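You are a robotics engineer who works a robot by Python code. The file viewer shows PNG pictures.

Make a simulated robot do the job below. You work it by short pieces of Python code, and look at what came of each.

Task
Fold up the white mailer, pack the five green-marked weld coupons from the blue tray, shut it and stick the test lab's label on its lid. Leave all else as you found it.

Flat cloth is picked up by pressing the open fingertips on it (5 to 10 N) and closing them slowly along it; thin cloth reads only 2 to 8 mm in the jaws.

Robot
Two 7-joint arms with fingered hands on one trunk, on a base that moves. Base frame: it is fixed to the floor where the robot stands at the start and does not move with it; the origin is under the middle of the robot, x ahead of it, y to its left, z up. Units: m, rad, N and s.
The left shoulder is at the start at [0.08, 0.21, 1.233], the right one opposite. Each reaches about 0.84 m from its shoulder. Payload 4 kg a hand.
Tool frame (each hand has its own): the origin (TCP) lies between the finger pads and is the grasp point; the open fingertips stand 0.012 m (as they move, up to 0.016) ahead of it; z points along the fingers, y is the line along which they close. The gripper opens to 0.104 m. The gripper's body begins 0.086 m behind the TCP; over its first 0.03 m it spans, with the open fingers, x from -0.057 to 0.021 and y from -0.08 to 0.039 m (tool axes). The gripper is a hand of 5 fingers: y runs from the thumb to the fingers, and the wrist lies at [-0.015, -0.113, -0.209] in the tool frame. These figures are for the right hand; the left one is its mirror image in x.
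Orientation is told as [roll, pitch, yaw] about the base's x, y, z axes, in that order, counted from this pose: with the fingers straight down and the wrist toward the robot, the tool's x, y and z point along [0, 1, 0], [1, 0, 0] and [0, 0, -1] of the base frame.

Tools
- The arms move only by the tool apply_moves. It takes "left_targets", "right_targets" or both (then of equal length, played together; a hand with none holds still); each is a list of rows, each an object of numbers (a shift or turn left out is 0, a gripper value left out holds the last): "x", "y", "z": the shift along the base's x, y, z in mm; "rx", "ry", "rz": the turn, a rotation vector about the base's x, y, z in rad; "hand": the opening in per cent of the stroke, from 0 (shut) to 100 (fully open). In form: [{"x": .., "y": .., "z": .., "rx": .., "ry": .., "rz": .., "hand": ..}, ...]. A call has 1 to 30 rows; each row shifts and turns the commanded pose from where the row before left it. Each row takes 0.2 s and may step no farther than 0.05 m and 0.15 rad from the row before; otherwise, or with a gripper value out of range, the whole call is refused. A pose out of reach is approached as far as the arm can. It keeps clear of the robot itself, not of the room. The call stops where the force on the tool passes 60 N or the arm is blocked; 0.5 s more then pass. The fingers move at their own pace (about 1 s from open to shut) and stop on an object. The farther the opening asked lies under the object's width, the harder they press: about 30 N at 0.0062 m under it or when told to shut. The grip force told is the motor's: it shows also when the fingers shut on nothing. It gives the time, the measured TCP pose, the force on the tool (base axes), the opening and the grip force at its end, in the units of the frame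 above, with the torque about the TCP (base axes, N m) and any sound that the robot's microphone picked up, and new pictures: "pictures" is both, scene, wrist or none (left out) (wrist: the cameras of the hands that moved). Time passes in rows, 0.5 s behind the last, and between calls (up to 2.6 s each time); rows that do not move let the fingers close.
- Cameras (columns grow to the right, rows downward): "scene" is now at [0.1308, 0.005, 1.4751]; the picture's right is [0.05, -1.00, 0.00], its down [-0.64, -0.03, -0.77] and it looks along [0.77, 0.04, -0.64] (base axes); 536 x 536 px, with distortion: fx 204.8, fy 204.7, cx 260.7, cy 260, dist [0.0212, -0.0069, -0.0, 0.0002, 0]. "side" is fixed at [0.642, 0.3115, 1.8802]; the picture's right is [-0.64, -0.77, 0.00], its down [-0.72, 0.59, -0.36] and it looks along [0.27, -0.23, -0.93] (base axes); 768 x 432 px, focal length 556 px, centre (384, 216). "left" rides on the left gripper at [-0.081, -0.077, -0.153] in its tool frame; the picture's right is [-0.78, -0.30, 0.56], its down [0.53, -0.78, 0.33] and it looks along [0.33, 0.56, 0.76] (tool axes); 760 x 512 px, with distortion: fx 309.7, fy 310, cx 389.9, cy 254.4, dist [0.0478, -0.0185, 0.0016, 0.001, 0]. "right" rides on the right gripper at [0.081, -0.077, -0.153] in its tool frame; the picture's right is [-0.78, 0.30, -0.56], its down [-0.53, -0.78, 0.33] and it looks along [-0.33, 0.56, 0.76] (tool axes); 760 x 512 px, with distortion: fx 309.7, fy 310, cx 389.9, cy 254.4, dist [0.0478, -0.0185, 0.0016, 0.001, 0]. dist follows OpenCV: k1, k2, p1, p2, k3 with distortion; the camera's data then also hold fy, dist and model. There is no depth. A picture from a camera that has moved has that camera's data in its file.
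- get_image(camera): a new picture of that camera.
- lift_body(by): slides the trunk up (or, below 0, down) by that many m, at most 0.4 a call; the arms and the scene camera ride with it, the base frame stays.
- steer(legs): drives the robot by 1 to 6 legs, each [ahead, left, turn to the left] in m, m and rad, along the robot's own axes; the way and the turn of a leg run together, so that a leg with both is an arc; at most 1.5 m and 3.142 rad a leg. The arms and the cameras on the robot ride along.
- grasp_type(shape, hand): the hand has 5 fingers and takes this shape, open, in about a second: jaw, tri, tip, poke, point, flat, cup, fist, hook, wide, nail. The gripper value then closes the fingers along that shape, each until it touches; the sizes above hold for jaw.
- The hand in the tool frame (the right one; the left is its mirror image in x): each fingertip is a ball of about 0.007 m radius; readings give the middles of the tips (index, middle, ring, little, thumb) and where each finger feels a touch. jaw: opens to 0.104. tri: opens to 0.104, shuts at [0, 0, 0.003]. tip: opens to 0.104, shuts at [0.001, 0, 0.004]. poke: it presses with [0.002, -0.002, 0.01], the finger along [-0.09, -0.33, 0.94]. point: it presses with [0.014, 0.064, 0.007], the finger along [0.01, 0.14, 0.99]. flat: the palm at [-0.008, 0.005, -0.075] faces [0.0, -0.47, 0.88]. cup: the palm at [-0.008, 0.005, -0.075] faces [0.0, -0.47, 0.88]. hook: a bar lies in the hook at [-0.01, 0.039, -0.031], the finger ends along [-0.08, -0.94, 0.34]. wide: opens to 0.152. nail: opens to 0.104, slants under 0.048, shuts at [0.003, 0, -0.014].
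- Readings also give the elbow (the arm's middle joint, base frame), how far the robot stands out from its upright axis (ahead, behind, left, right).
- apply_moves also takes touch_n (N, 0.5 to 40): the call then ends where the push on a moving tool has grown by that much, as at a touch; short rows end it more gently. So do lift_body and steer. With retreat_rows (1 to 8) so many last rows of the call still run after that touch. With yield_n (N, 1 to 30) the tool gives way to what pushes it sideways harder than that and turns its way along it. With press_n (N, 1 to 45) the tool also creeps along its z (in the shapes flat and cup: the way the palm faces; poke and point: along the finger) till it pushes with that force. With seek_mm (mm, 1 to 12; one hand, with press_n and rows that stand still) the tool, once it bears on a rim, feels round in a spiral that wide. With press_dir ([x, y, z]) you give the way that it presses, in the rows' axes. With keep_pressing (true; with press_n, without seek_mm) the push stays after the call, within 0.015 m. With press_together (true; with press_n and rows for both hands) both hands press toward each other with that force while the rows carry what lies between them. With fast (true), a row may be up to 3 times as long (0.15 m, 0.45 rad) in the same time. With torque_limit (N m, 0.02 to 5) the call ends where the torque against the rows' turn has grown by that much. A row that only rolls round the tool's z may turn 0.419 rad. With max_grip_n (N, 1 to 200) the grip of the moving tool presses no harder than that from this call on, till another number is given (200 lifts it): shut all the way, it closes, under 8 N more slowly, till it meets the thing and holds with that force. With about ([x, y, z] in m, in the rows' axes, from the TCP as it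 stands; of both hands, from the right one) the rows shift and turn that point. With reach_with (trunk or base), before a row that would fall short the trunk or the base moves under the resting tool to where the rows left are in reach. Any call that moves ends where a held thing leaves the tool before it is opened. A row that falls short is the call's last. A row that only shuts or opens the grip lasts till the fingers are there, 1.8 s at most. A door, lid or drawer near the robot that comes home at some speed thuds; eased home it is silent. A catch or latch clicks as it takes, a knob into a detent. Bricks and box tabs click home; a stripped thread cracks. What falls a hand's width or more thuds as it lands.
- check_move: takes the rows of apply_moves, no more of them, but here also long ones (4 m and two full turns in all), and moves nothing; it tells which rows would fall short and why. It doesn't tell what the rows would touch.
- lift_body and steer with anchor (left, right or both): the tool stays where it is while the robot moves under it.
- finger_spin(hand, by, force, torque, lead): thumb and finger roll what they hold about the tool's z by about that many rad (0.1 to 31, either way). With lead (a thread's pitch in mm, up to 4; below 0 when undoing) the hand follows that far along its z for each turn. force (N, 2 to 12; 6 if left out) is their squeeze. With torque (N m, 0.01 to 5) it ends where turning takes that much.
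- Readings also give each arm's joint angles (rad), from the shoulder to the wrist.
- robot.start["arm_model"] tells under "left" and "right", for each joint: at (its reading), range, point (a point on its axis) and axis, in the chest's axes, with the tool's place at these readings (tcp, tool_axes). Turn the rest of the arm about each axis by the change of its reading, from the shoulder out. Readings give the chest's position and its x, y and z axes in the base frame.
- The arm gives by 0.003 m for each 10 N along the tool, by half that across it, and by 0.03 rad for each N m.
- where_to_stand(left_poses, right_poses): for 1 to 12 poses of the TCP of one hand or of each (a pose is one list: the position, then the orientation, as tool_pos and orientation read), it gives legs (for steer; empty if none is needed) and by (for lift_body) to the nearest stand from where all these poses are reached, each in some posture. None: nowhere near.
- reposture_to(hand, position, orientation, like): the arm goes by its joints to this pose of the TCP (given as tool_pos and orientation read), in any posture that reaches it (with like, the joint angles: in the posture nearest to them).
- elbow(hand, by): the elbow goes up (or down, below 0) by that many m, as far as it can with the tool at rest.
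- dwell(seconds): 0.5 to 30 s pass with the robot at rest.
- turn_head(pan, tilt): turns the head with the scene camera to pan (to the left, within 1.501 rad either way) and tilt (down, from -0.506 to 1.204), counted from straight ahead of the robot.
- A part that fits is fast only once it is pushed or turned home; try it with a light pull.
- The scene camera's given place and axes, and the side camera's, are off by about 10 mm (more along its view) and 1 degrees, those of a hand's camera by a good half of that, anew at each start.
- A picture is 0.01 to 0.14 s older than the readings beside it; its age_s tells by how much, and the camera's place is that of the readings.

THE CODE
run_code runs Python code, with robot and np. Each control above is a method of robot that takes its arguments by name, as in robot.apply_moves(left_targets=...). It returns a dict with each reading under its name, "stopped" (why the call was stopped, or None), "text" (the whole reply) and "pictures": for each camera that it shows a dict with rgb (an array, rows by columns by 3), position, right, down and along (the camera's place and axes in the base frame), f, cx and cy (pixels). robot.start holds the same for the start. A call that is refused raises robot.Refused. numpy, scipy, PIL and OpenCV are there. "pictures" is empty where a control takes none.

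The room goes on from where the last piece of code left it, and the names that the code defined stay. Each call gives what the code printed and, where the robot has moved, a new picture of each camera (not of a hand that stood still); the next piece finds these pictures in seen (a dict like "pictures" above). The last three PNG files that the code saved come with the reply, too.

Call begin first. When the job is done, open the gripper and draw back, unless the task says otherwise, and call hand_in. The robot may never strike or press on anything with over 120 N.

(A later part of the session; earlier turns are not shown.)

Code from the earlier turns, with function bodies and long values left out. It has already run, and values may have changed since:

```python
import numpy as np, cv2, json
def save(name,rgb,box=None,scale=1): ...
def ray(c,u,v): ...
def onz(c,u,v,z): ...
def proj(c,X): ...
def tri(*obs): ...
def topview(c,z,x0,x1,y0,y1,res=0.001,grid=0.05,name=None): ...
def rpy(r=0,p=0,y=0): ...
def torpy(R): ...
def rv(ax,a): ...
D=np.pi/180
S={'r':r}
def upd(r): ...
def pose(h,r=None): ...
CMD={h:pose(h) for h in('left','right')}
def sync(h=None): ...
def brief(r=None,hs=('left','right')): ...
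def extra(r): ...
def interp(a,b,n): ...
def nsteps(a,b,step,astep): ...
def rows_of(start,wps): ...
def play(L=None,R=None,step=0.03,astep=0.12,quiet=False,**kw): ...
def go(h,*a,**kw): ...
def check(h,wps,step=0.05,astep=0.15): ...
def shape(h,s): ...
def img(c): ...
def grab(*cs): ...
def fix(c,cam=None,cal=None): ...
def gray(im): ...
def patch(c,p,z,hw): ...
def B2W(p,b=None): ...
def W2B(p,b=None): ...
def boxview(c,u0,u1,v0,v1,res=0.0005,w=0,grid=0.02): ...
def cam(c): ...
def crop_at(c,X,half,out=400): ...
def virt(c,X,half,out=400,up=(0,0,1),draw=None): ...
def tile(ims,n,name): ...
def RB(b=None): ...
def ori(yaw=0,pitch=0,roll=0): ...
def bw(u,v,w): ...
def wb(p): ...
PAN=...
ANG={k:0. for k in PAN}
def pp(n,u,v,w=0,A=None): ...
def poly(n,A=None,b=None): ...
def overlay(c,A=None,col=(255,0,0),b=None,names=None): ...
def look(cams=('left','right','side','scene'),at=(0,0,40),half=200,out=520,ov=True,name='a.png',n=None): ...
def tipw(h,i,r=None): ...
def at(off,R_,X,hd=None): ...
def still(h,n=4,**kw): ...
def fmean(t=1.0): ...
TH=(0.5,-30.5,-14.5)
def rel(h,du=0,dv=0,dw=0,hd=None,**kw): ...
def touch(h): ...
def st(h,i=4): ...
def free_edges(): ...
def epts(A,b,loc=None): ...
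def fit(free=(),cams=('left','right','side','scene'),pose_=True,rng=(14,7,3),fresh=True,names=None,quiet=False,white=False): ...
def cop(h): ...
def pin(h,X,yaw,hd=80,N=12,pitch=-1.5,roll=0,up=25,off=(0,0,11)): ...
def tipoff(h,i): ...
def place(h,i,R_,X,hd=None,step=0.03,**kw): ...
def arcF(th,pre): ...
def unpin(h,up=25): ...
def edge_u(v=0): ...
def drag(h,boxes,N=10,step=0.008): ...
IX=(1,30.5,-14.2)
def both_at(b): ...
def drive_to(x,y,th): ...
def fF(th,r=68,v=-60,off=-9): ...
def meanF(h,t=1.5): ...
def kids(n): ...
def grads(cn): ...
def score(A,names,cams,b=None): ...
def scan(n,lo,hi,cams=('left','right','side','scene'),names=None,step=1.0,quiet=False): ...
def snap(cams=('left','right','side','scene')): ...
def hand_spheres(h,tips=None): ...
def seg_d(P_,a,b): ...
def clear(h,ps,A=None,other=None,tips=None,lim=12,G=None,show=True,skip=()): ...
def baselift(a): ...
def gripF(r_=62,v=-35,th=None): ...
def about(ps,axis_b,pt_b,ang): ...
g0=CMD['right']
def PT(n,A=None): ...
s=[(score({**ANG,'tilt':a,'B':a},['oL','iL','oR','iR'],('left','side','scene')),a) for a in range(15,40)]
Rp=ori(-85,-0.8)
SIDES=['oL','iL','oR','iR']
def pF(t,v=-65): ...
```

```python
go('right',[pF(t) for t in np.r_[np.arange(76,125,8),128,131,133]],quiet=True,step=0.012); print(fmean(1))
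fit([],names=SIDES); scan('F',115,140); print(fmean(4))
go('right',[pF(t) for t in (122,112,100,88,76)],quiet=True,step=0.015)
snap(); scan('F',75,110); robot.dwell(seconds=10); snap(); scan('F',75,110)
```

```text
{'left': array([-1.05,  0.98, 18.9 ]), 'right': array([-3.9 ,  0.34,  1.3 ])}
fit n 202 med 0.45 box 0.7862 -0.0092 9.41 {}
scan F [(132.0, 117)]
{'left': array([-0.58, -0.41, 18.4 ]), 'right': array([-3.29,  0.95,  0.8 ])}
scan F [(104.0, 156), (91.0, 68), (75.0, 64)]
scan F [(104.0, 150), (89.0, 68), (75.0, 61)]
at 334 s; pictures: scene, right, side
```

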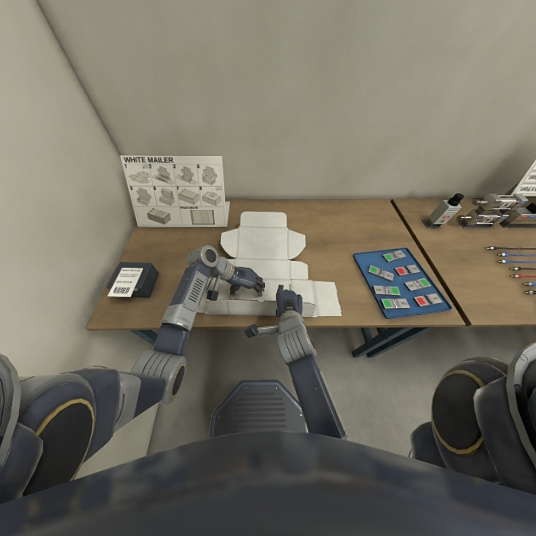

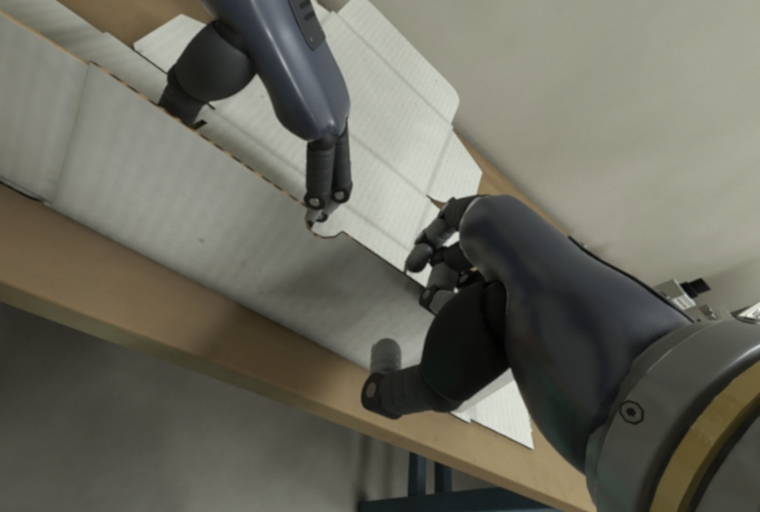

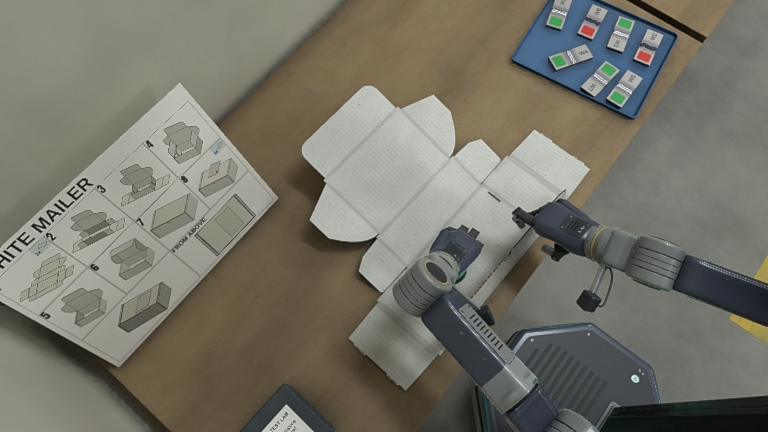

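```python
def pFi(t,v=-65): return at(IX,ori(0,0),fF(t,r=70,v=v,off=8))
for t in (108,90,70): clear('right',pFi(t),{'F':t},other=pose('left'),lim=12)
print(wb(tipw('right',0)))
go('right',[pFi(t) for t in (112,104,96,88,80,74)],quiet=True,step=0.012); print(fmean(1))
snap(); scan('F',60,90)
go('right',[pFi(t) for t in (85,100,112)],quiet=True,step=0.015)
snap(); scan('F',75,110)
```

```text
R clear: mid-F:-4 idxT-F:1 ring-F:3 idx-F:9
R clear: mid-F:0 idxT-F:1 ring-F:4
R clear: idxT-F:1 mid-F:5 ring-F:8
[-40.0358 -63.4859  80.9546]
{'left': array([-0.44,  0.99, 20.  ]), 'right': array([0.67, 0.4 , 1.3 ])}
scan F [(75.0, 148), (90.0, 83)]
scan F [(109.0, 139), (88.0, 74), (75.0, 66)]
at 338 s; pictures: scene, right, side
```

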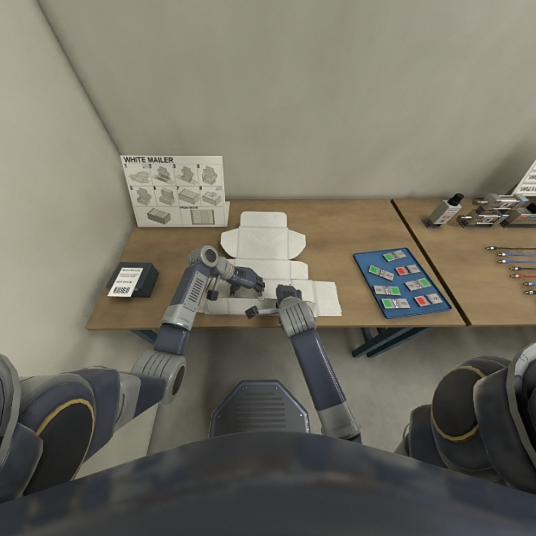

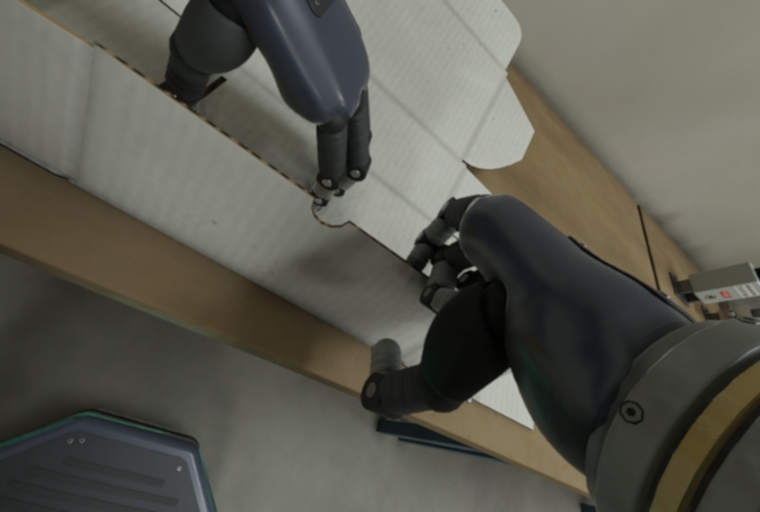

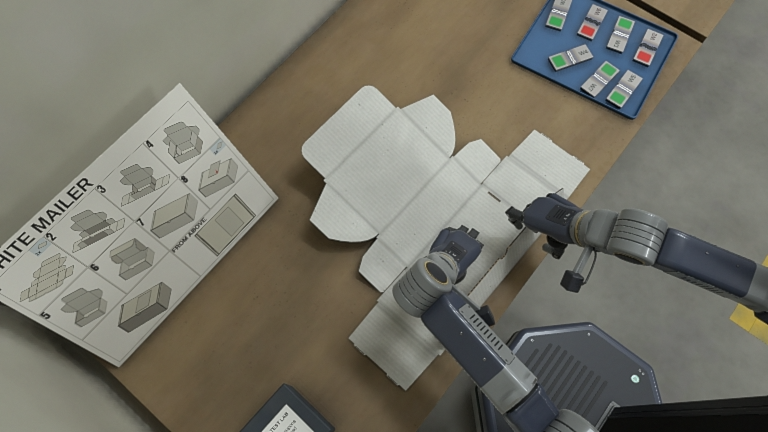

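```python
print(touch('right'))
sync('right'); rel('right',0,0,60,quiet=True); rel('right',-40,-60,20,quiet=True)
snap(); scan('F',70,125); robot.dwell(seconds=5); snap(); scan('F',70,125)
look(at=(-60,0,40),half=200)
```

```text
[None, [-0.0109, 0.019, -0.0232], None, None, None]
scan F [(100.0, 180), (70.0, 124), (91.0, 89)]
scan F [(100.0, 173), (70.0, 127), (90.0, 89)]
at 345 s; pictures: scene, right, side, a.png
```

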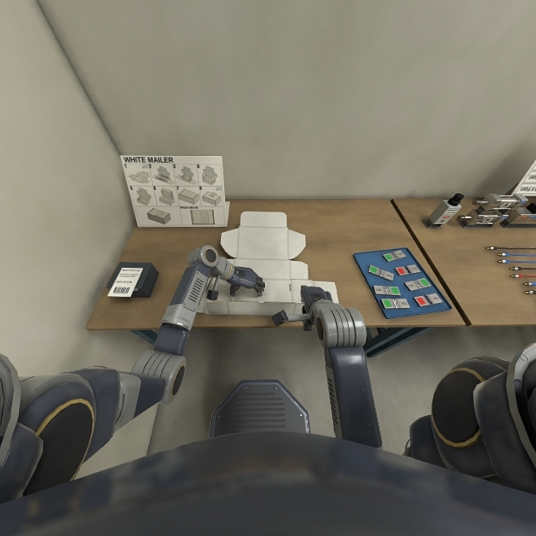

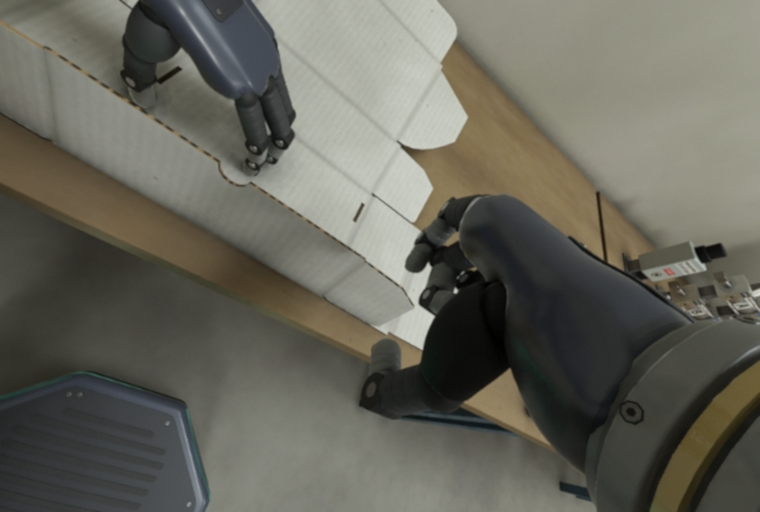

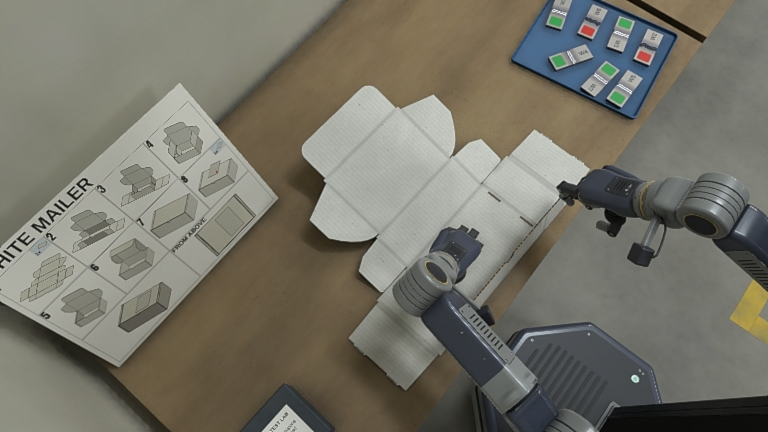

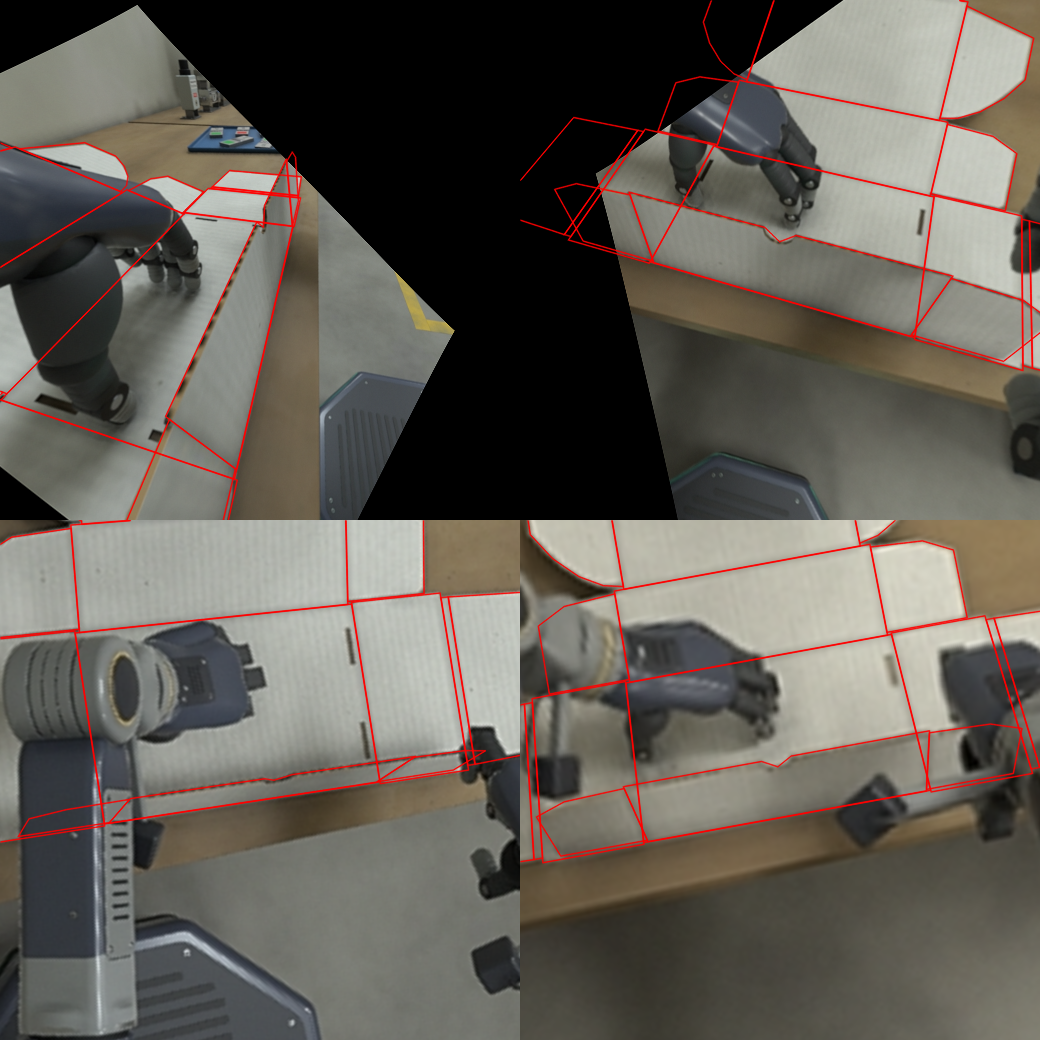

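```python
sync(); go('right',at(IX,ori(0,-5),(30,-150,200)),quiet=True)
r=upd(robot.steer(legs=[[0.10,0.0,-0.03]],anchor='left')); sync(); brief(); print(r['robot x, y, heading'])
still('left',4,press_n=18,keep_pressing=True,quiet=True)
fit([],names=SIDES); scan('B',10,30)
def hookT(B,lid,T,s=366,v=-30,pitch=None):
    A={'B':B,'lid':lid,'T':T}; th=B+lid+T
    return at(IX,ori(0,5-0.7*(th-19) if pitch is None else pitch),pp('T',s,v,-9,A))
path=[(19,0,0),(25,12,4),(40,18,6),(55,18,6),(65,18,6)]
for a in path: clear('right',hookT(*a),dict(zip(('B','lid','T'),a)),other=pose('left'),lim=15)
clear('left',pose('left'),dict(B=65,lid=22,T=6),lim=25,skip=('idxT','midT','ringT','thbT','litT','idx','mid','ring','lit'))
check('right',[hookT(19,0,0,s=392)]+[hookT(*a) for a in path])
```

```text
L p [0.7798 0.0464 0.8657] o [  0.6  -1.  -75.8] F [-2.8, 2.4, 20.7] w 0.0829 g 0.1
R p [ 0.9086 -0.1525  1.0353] o [ 0.1 -5.1  7.4] F [1.0, 0.3, 0.3] w 0.0458 g 0.1
  | left_still pressing with: 20
  | left_touch: [-, [0.0076, 0.0489, 0.0129], -, -, [-0.0038, -0.0543, 0.0108]]
[0.4443, -0.0764, 0.177]
fit n 235 med 0.17 box 0.7867 -0.0096 9.39 {}
scan B [(18.0, 434)]
R clear: idx-T:-3 idxT-T:0 mid-T:0 ring-T:6 thbT-T:9 thbT-lid:11
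R clear: idx-T:-2 mid-T:-1 idxT-T:0 ring-T:5
R clear: mid-T:-2 idx-T:0 idxT-T:0 ring-T:3
R clear: mid-T:-2 idxT-T:0 idx-T:1 ring-T:3
R clear: mid-T:-2 idxT-T:0 idx-T:2 ring-T:2
L clear: thb-base:17 thb-table:19 thb-oL:19
right every row is in reach
right fingertips at the last pose, as now bent (base frame): [[0.927, -0.016, 1.136], [0.881, -0.034, 1.136], [0.876, -0.051, 1.139], [0.873, -0.064, 1.144], [0.883, -0.024, 1.093]]
at 351 s; pictures: scene, right, side
```

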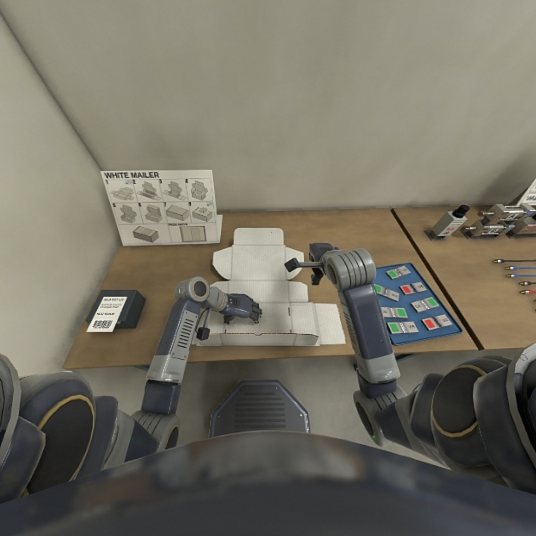

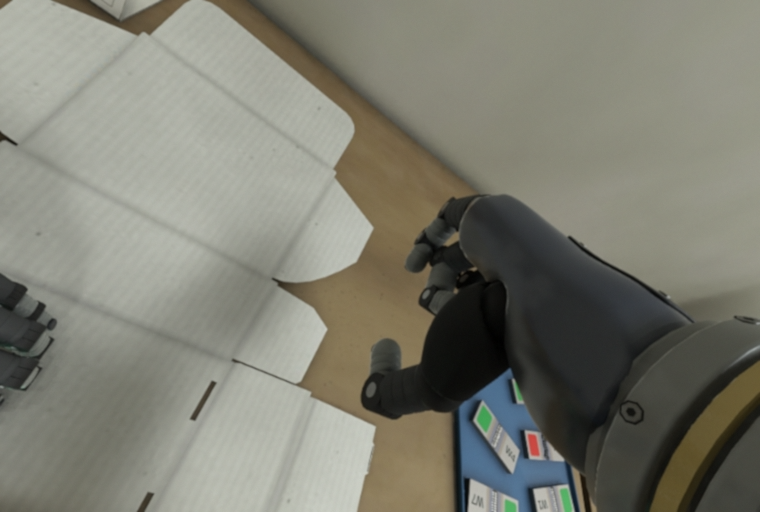

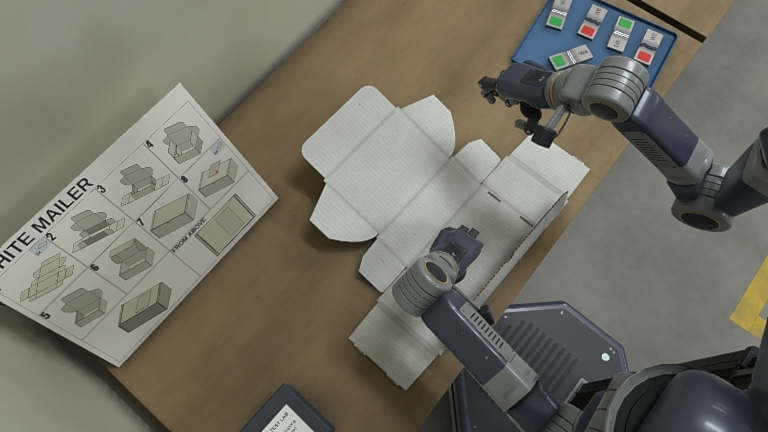

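```python
def hookT(B,lid,T,s=368,v=-20,off=-9):
    A={'B':B,'lid':lid,'T':T}; th=B+lid+T
    return at(IX,ori(0,11-0.8*(th-18)),pp('T',s,v,off,A))
def lidscan(Bs,ls,Ts=(0,),cams=('left','right','side','scene')):
    nm=kids('B'); best=max((score({**ANG,'B':b,'lid':l,'T':Ts[len(Ts)//2]},[n for n in nm if n!='T'],cams),b,l) for b in Bs for l in ls)
    ANG['B'],ANG['lid']=float(best[1]),float(best[2]); scan('T',Ts[0],Ts[-1],cams=cams,quiet=True); print('B,lid,T',ANG['B'],ANG['lid'],ANG['T'],int(best[0]))
go('right',[hookT(18,0,0,s=392,off=40),hookT(18,0,0,s=392,off=-12)],quiet=True); sync('right')
go('right',[hookT(18,0,0,s=392,off=-12),hookT(18,0,0,s=368,off=-12)],quiet=True,step=0.01); print(wb(tipw('right',0)),pp('T',368,-20,-12),touch('right'))
go('right',[hookT(18,0,0),hookT(21,4,1),hookT(25,7,2),hookT(32,10,3)],quiet=True,step=0.012); print(fmean(1),touch('right'))
snap(); lidscan(np.arange(20,44,2),np.arange(0,30,2),(0,4,14))
look(at=(150,0,100),half=230)
```

```text
!! off by right 0.0255
[381.7923 -21.2514  88.3502] [357.3433 -20.      79.2838] None
{'left': array([-1.05, -0.84, 18.7 ]), 'right': array([ 4.24, -0.09,  1.4 ])} [[0.0014, 0.0294, -0.0176], [-0.0107, 0.0347, -0.0226], None, None, None]
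B,lid,T 38.0 2.0 0.0 230
at 359 s; pictures: scene, right, left, side, a.png
```

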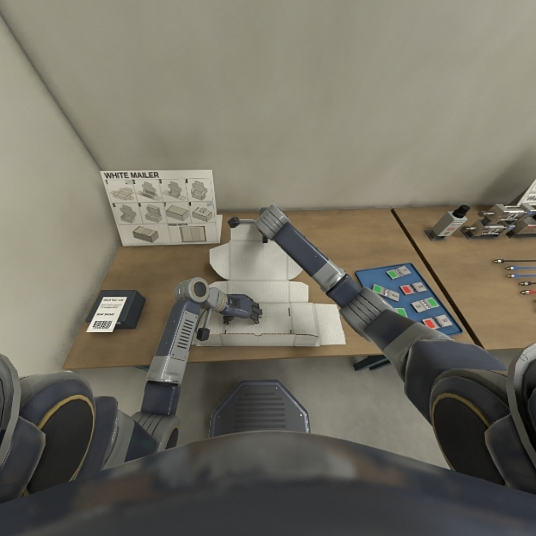

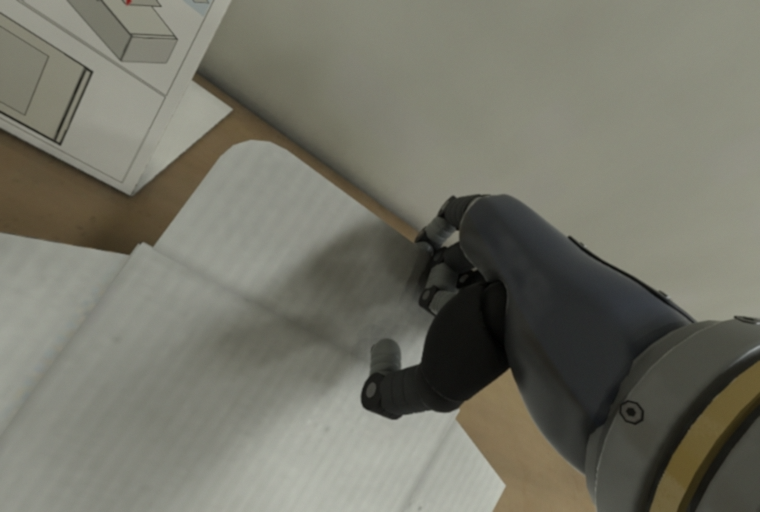

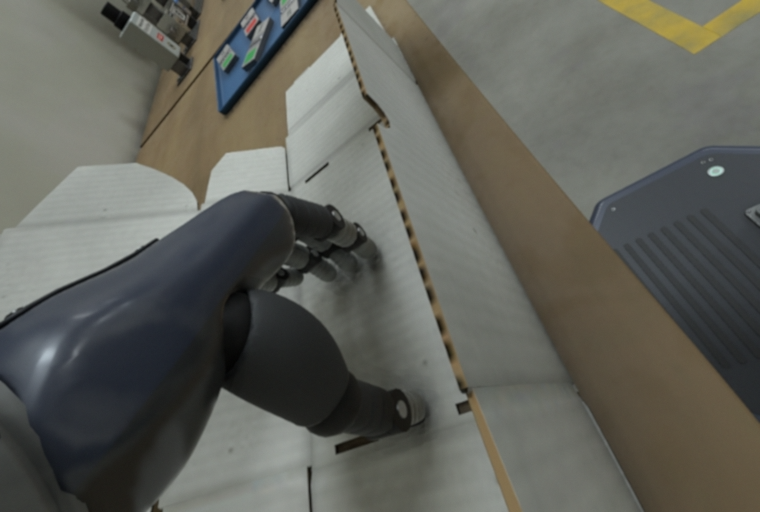

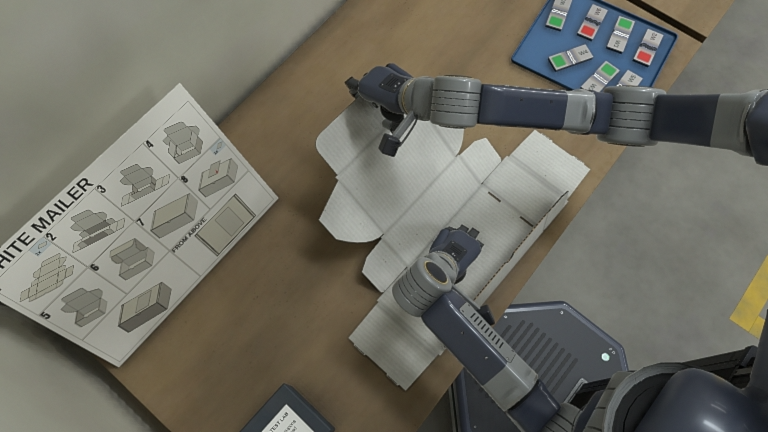

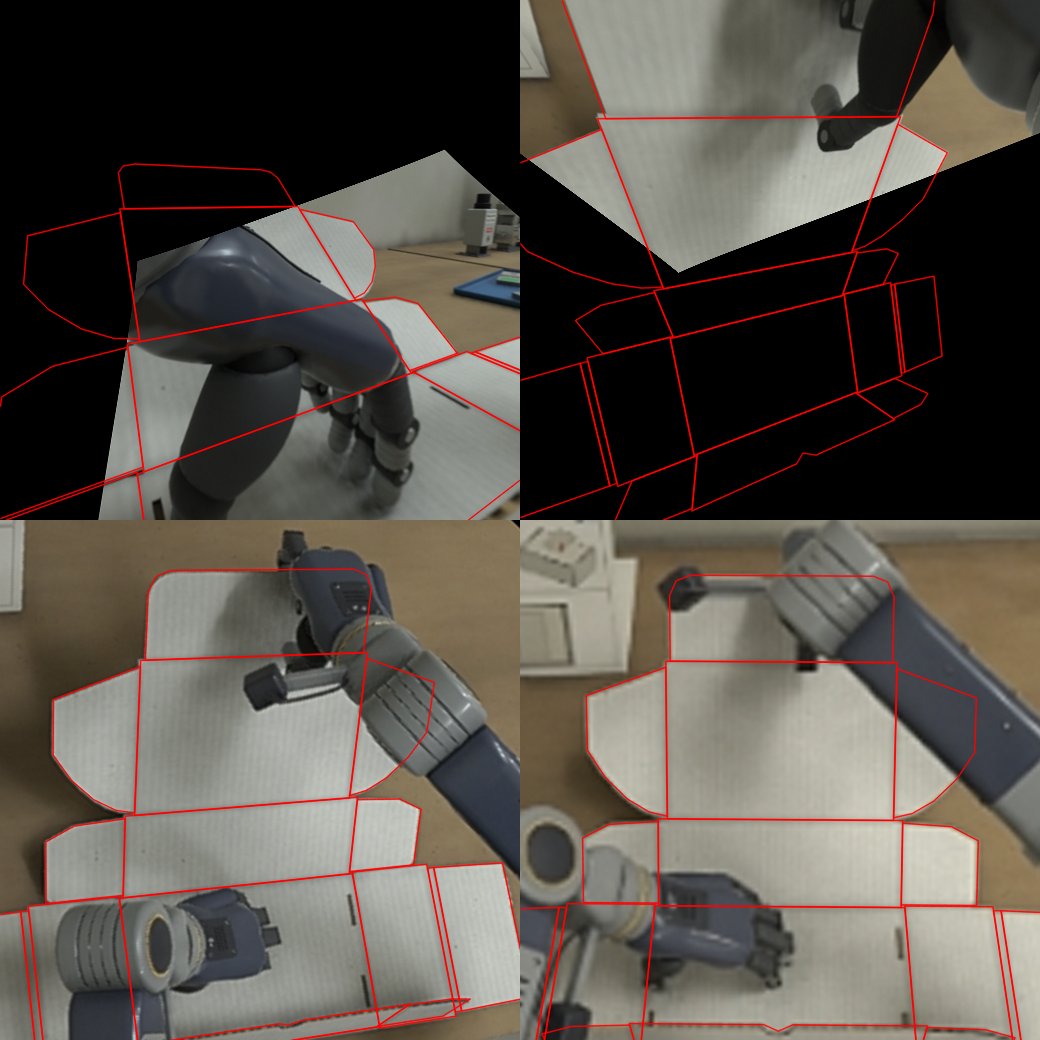

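```python
sync('right'); Rm,t=PT('T'); print((wb(tipw('right',0))-t)@Rm, S['r']['right_joint angles'])
go('right',[hookT(39,2,0,s=370),hookT(46,2,1,s=370),hookT(54,2,1,s=370)],quiet=True,step=0.012); print(fmean(1),touch('right'))
clear('left',pose('left'),dict(B=80,lid=5,T=2),lim=25,skip=('idxT','midT','ringT','thbT','litT','idx','mid','ring','lit','thb'))
clear('right',hookT(80,2,1,s=370),dict(B=80,lid=2,T=1),other=pose('left'),lim=15)
if touch('right'):
    go('right',[hookT(b,2,1,s=370) for b in (62,70,78)],quiet=True,step=0.012); print(fmean(1),touch('right'))
    snap(); lidscan(np.arange(66,88,2),np.arange(0,16,2),(0,4,14))
look(at=(80,0,120),half=250)
```

```text
[370.46   -21.7672  -4.2429] [0.066, 0.77, -0.85, 1.297, -0.031, -1.229, 0.829]
{'left': array([-1.3, -1.1, 17.2]), 'right': array([ 2.8 , -2.08,  0.9 ])} [[0.0009, 0.0297, -0.016], [-0.0121, 0.0345, -0.0233], None, None, None]
L clear: 
R clear: mid-T:0 idxT-T:1 idx-T:5 ring-T:5
{'left': array([-1.92, -0.59, 18.7 ]), 'right': array([ 2.02, -1.25,  7.  ])} [[0.0012, 0.0263, -0.0166], [-0.0128, 0.0302, -0.0222], None, None, None]
B,lid,T 72.0 12.0 0.0 200
at 366 s; pictures: scene, right, side, a.png
```

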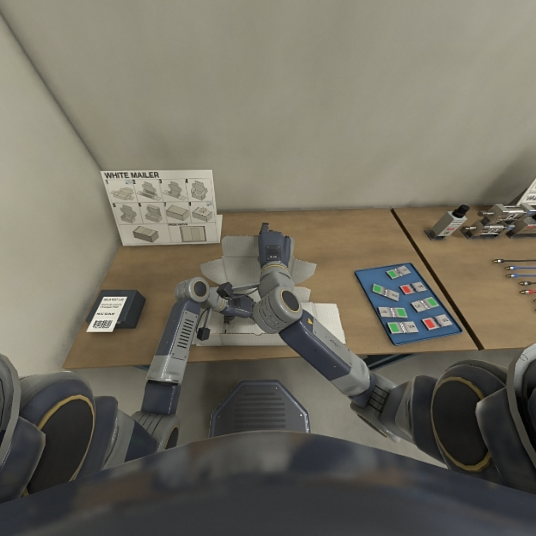

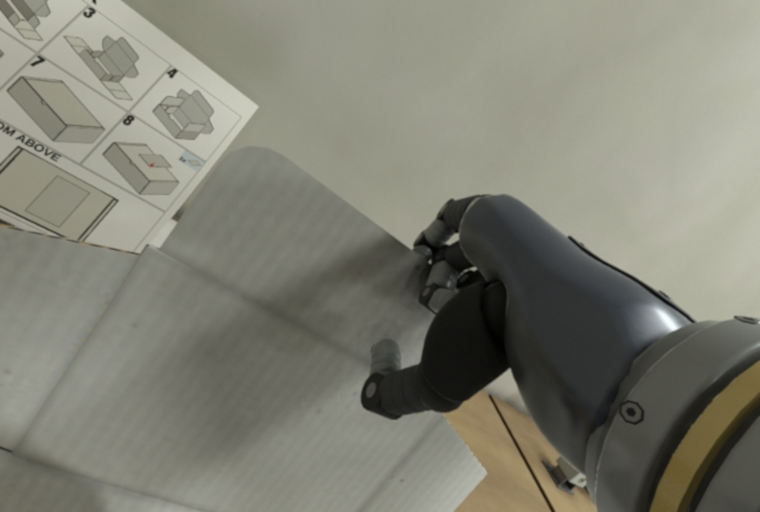

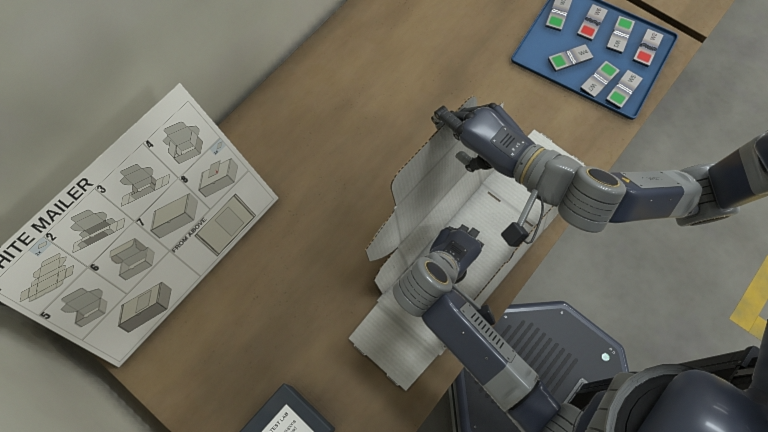

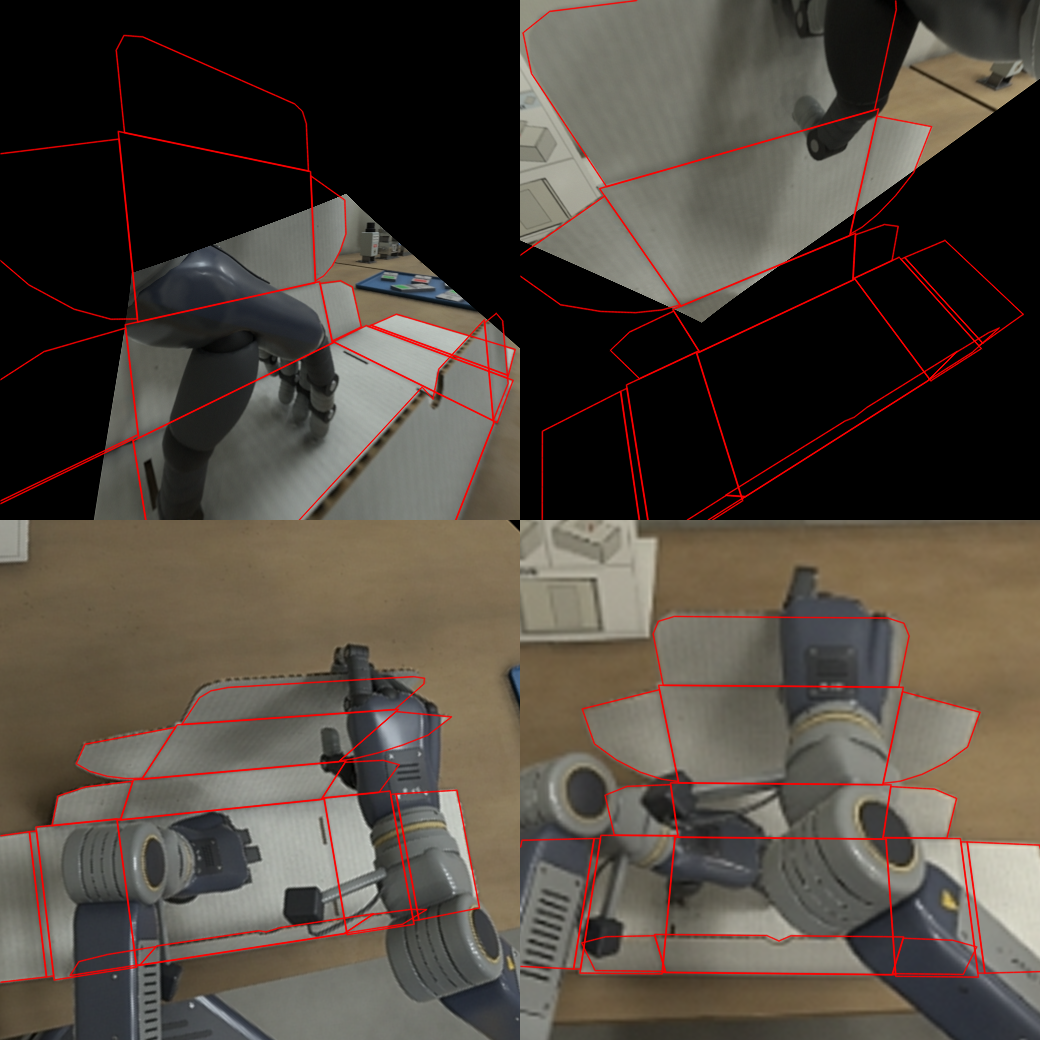

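```python
go('right',[hookT(78,2,1,s=374),hookT(66,2,1,s=373),hookT(56,1,0,s=373),hookT(50,0,0,s=373)],quiet=True,step=0.012); print(fmean(1),touch('right'))
FT=('idxT','midT','ringT','thbT','litT','idx','mid','ring','lit','thb')
pl_=at((0,0,11),ori(-45,-0.8),(0,243,0))
for b in(100,115,128): clear('left',pl_,dict(B=b,lid=10,T=2),lim=25,skip=('idxT','midT','ringT','thbT','litT'))
for b in(90,100,115,125): clear('right',hookT(b,5,1,s=373,v=20),dict(B=b,lid=5,T=1),other=pl_,lim=30,skip=FT)
check('right',[hookT(b,5,1,s=373,v=20) for b in (70,90,100,115,125)])
unpin('left',95); go('left',at((0,0,11),ori(-60,-0.8),(0,243,95)),quiet=True)
pin('left',(0,243),-45,N=20,pitch=-0.8)
fit([],names=SIDES,rng=(20,10,5,3)); lidscan(np.arange(36,62,2),np.arange(-4,12,2),(-6,0,8))
```

```text
{'left': array([-1.5 , -0.46, 19.  ]), 'right': array([ 4.72, -2.71,  4.4 ])} [[0.0018, 0.0268, -0.0174], [-0.0105, 0.028, -0.0228], None, None, None]
L clear: mid-iL:13 idx-oL:14 idx-sL:14 mid-sL:14 idx-iL:14 mid-table:15 idx-table:16 mid-oL:16 ring-iL:17 thb-iL:17 ring-table:19 thb-table:19 mid-eBL:21 ring-sL:23
L clear: mid-iL:13 idx-oL:14 idx-sL:14 mid-sL:14 idx-iL:14 mid-table:15 idx-table:16 mid-eBL:16 mid-oL:16 idx-eBL:17 ring-iL:17 thb-iL:17 ring-table:19 thb-table:19 ring-sL:23
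L clear: idx-eBL:10 mid-iL:13 idx-oL:14 idx-sL:14 mid-sL:14 idx-iL:14 mid-table:15 idx-table:16 mid-eBL:16 mid-oL:16 ring-iL:17 thb-iL:17 ring-table:19 thb-table:19 ring-sL:23
R clear: 
R clear: 
R clear: 
R clear: 
right every row is in reach
right fingertips at the last pose, as now bent (base frame): [[0.677, -0.005, 1.088], [0.641, -0.022, 1.061], [0.635, -0.039, 1.06], [0.63, -0.052, 1.06], [0.666, -0.008, 1.028]]
pin left [  2.2 242.5  10.5] [-1.5, -0.6, 19.9] cop -15 [False, True, False, False, True] [0.44, -0.126, 0.119, 1.737, 0.66, -1.464, -1.372]
fit n 173 med 0.03 box 0.7793 -0.0121 10.19 {}
B,lid,T 46.0 2.0 2.0 225
at 380 s; pictures: scene, right, left, side
```

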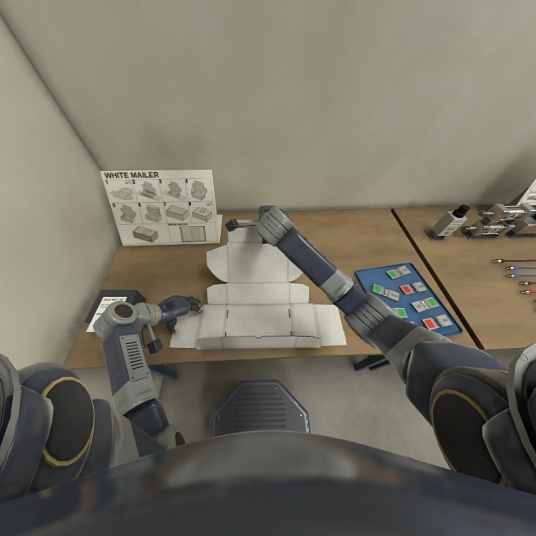

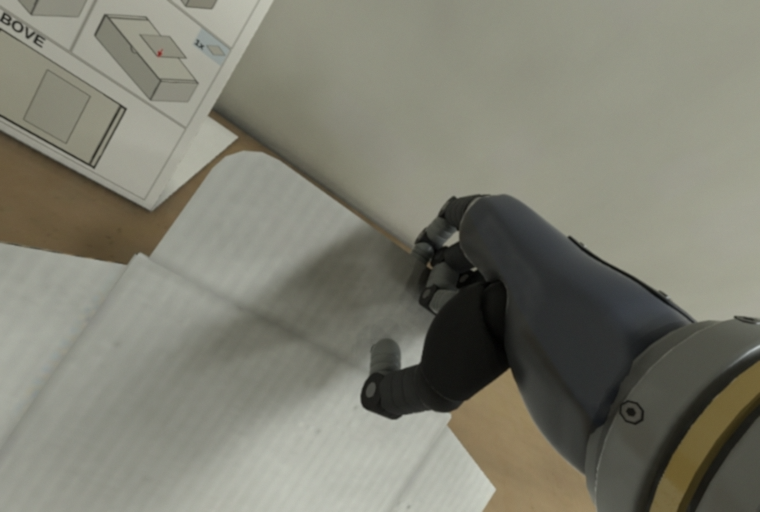

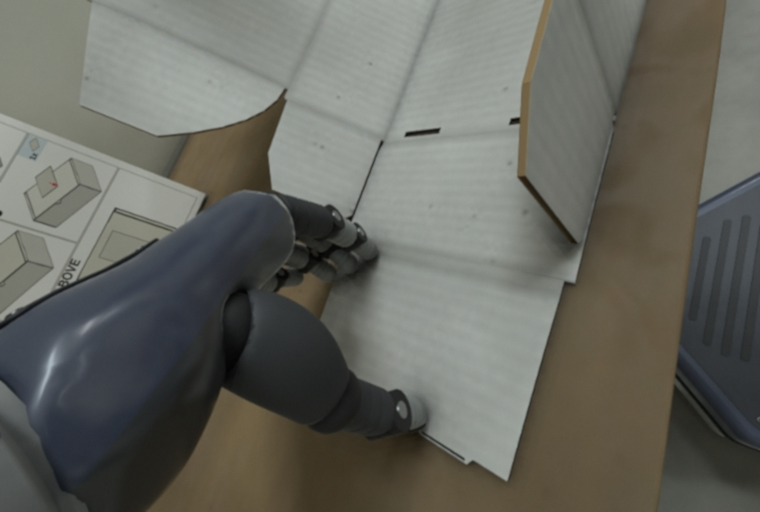

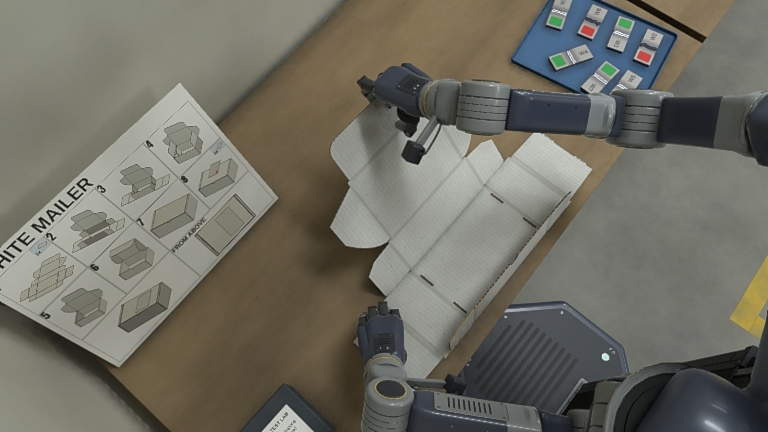

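```python
sync('right'); Rm,t=PT('T'); print((wb(tipw('right',0))-t)@Rm)
e=Rm@[1,0,0]; n_=Rm@[0,0,1]
rel('right',*(-3*n_),quiet=True); rel('right',*(25*e),quiet=True,step=0.01); rel('right',*(20*e+60*n_),quiet=True)
shape('right','jaw'); go('right',[(*CMD['right'],55)]*2,quiet=True); sync('right')
MID=tipoff('right',1); print(MID)
snap(); lidscan(np.arange(36,62,1),np.arange(-4,12,2),(-6,0,8))
def jawT(B,lid,T,s=352,v=-10,off=-9):
    A={'B':B,'lid':lid,'T':T}; th=B+lid+T
    return at(MID,ori(0,np.interp(th,[45,90,135],[24,0,-22])),pp('T',s,v,off,A))
B0,l0=ANG['B'],ANG['lid']
for a in((B0,l0,0),(70,5,1),(90,5,1),(125,5,1)): clear('right',jawT(*a),dict(zip(('B','lid','T'),a)),other=pose('left'),lim=15)
check('right',[jawT(B0,l0,0,s=410,off=-16),jawT(B0,l0,0,off=-16),jawT(65,4,1),jawT(85,4,1)])
```

```text
[375.5204 -20.8894  -5.752 ]
[-10.7  35.7   4.6]
B,lid,T 37.0 0.0 -2.0 269
R clear: idx-T:-7 litT-T:-7 lit-T:-4 ring-T:-3 idxT-T:-2 mid-T:-1 ringT-T:-1 midT-T:0
R clear: lit-T:-4 idxT-T:-1 midT-T:0 ringT-T:0 litT-T:0 idx-T:1 ring-T:4 mid-T:6
R clear: idxT-T:-1 midT-T:-1 lit-T:0 ringT-T:1 litT-T:2 idx-T:4 ring-T:7 mid-T:8
R clear: idxT-T:-1 midT-T:-1 ringT-T:2 litT-T:7 idx-T:8 lit-T:9 mid-T:12 ring-T:12
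right right hand would fall short: row 1 (row 1: the arm is stretched; short by 0.004 m and 0.017 rad; another posture of the arm reaches the last pose; with reach_with the robot looks for a place from which the rows are in reach)
right fingertips at the last pose, as now bent (base frame): [[0.87, 0.011, 1.132], [0.874, -0.006, 1.132], [0.878, -0.021, 1.135], [0.882, -0.036, 1.148], [0.801, -0.008, 1.133]]
at 386 s; pictures: scene, right, side
```

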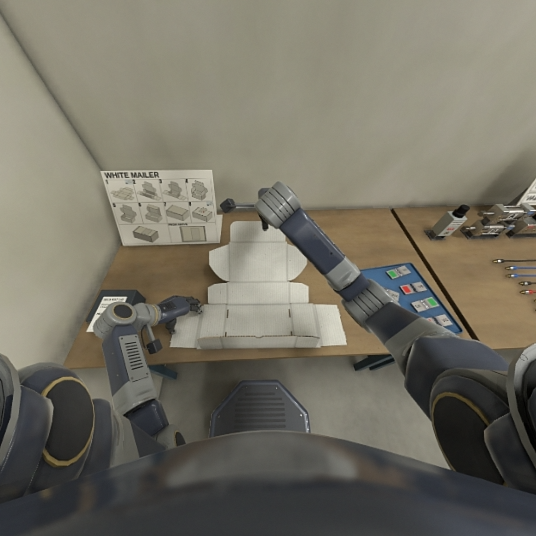

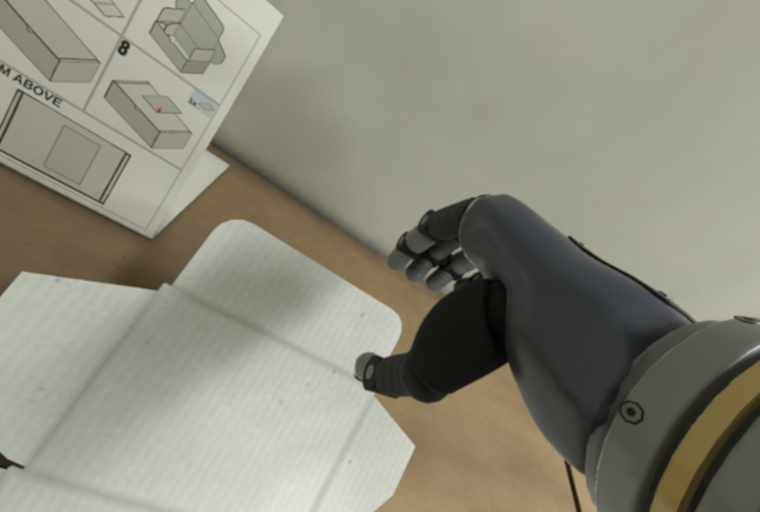

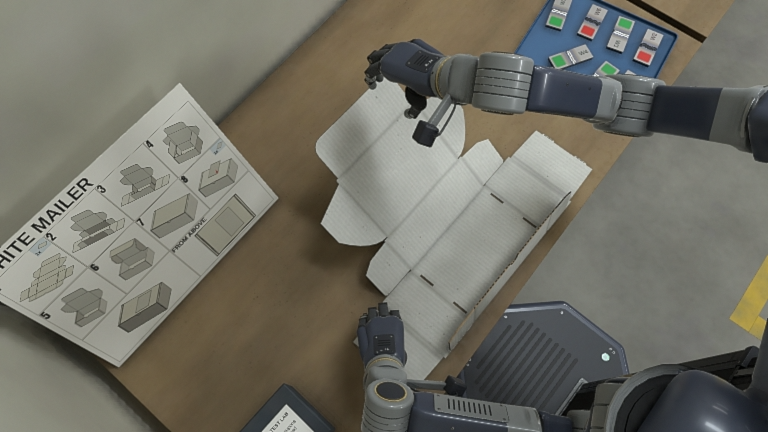

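```python
go('right',[(*CMD['right'],35)]*2,quiet=True); MID=tipoff('right',1); print(MID)
def jawT(B,lid,T,s=None,v=-25,off=-9):
    A={'B':B,'lid':lid,'T':T}; th=B+lid+T
    if s is None: s=np.interp(th,[40,80],[361,354])
    return at(MID,ori(0,np.interp(th,[45,90,135],[22,0,-22])),pp('T',s,v,off,A))
clear('right',jawT(37,0,-2),dict(B=37,lid=0,T=-2))
pre=[jawT(37,0,-2,s=395,off=30),jawT(37,0,-2,s=395,off=-16),jawT(37,0,-2,off=-16)]
check('right',pre)
go('right',pre[:2],quiet=True,step=0.02); still('right',2,quiet=True); sync('right'); go('right',pre[1:],quiet=True,step=0.01); print(fmean(0.6),touch('right'))
go('right',[jawT(b,3,0) for b in np.arange(40,66,6)],quiet=True,step=0.015); print(fmean(0.6),touch('right'))
go('right',[jawT(b,3,0) for b in np.arange(70,86,5)],quiet=True,step=0.015); print(fmean(0.6),touch('right'))
snap(); fit([],names=SIDES,fresh=False); lidscan(np.arange(74,92,2),np.arange(0,16,2),(-4,0,8))
look(at=(80,0,120),half=250)
```

```text
[-10.4  26.2   3.9]
R clear: litT-T:-8 idx-T:-5 ring-T:-3 ringT-T:-3 idxT-T:-2 mid-T:0 midT-T:0 lit-T:0
right every row is in reach
right fingertips at the last pose, as now bent (base frame): [[1.09, 0.035, 1.012], [1.094, 0.018, 1.012], [1.098, 0.003, 1.015], [1.107, -0.011, 1.026], [1.045, 0.021, 1.032]]
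{'left': array([-1.75,  0.42, 21.1 ]), 'right': array([0.4 , 0.54, 0.1 ])} None
{'left': array([-2.84,  0.61, 19.2 ]), 'right': array([ 2.04,  0.04, -0.1 ])} None
{'left': array([-3.39,  0.91, 20.8 ]), 'right': array([-0.11,  0.53,  0.6 ])} [[0.006, 0.0184, 0.0038], [-0.0104, 0.0184, 0.0042], None, None, None]
fit n 180 med 0.07 box 0.779 -0.0128 10.33 {}
B,lid,T 78.0 12.0 5.0 214
at 398 s; pictures: scene, right, side, a.png
```

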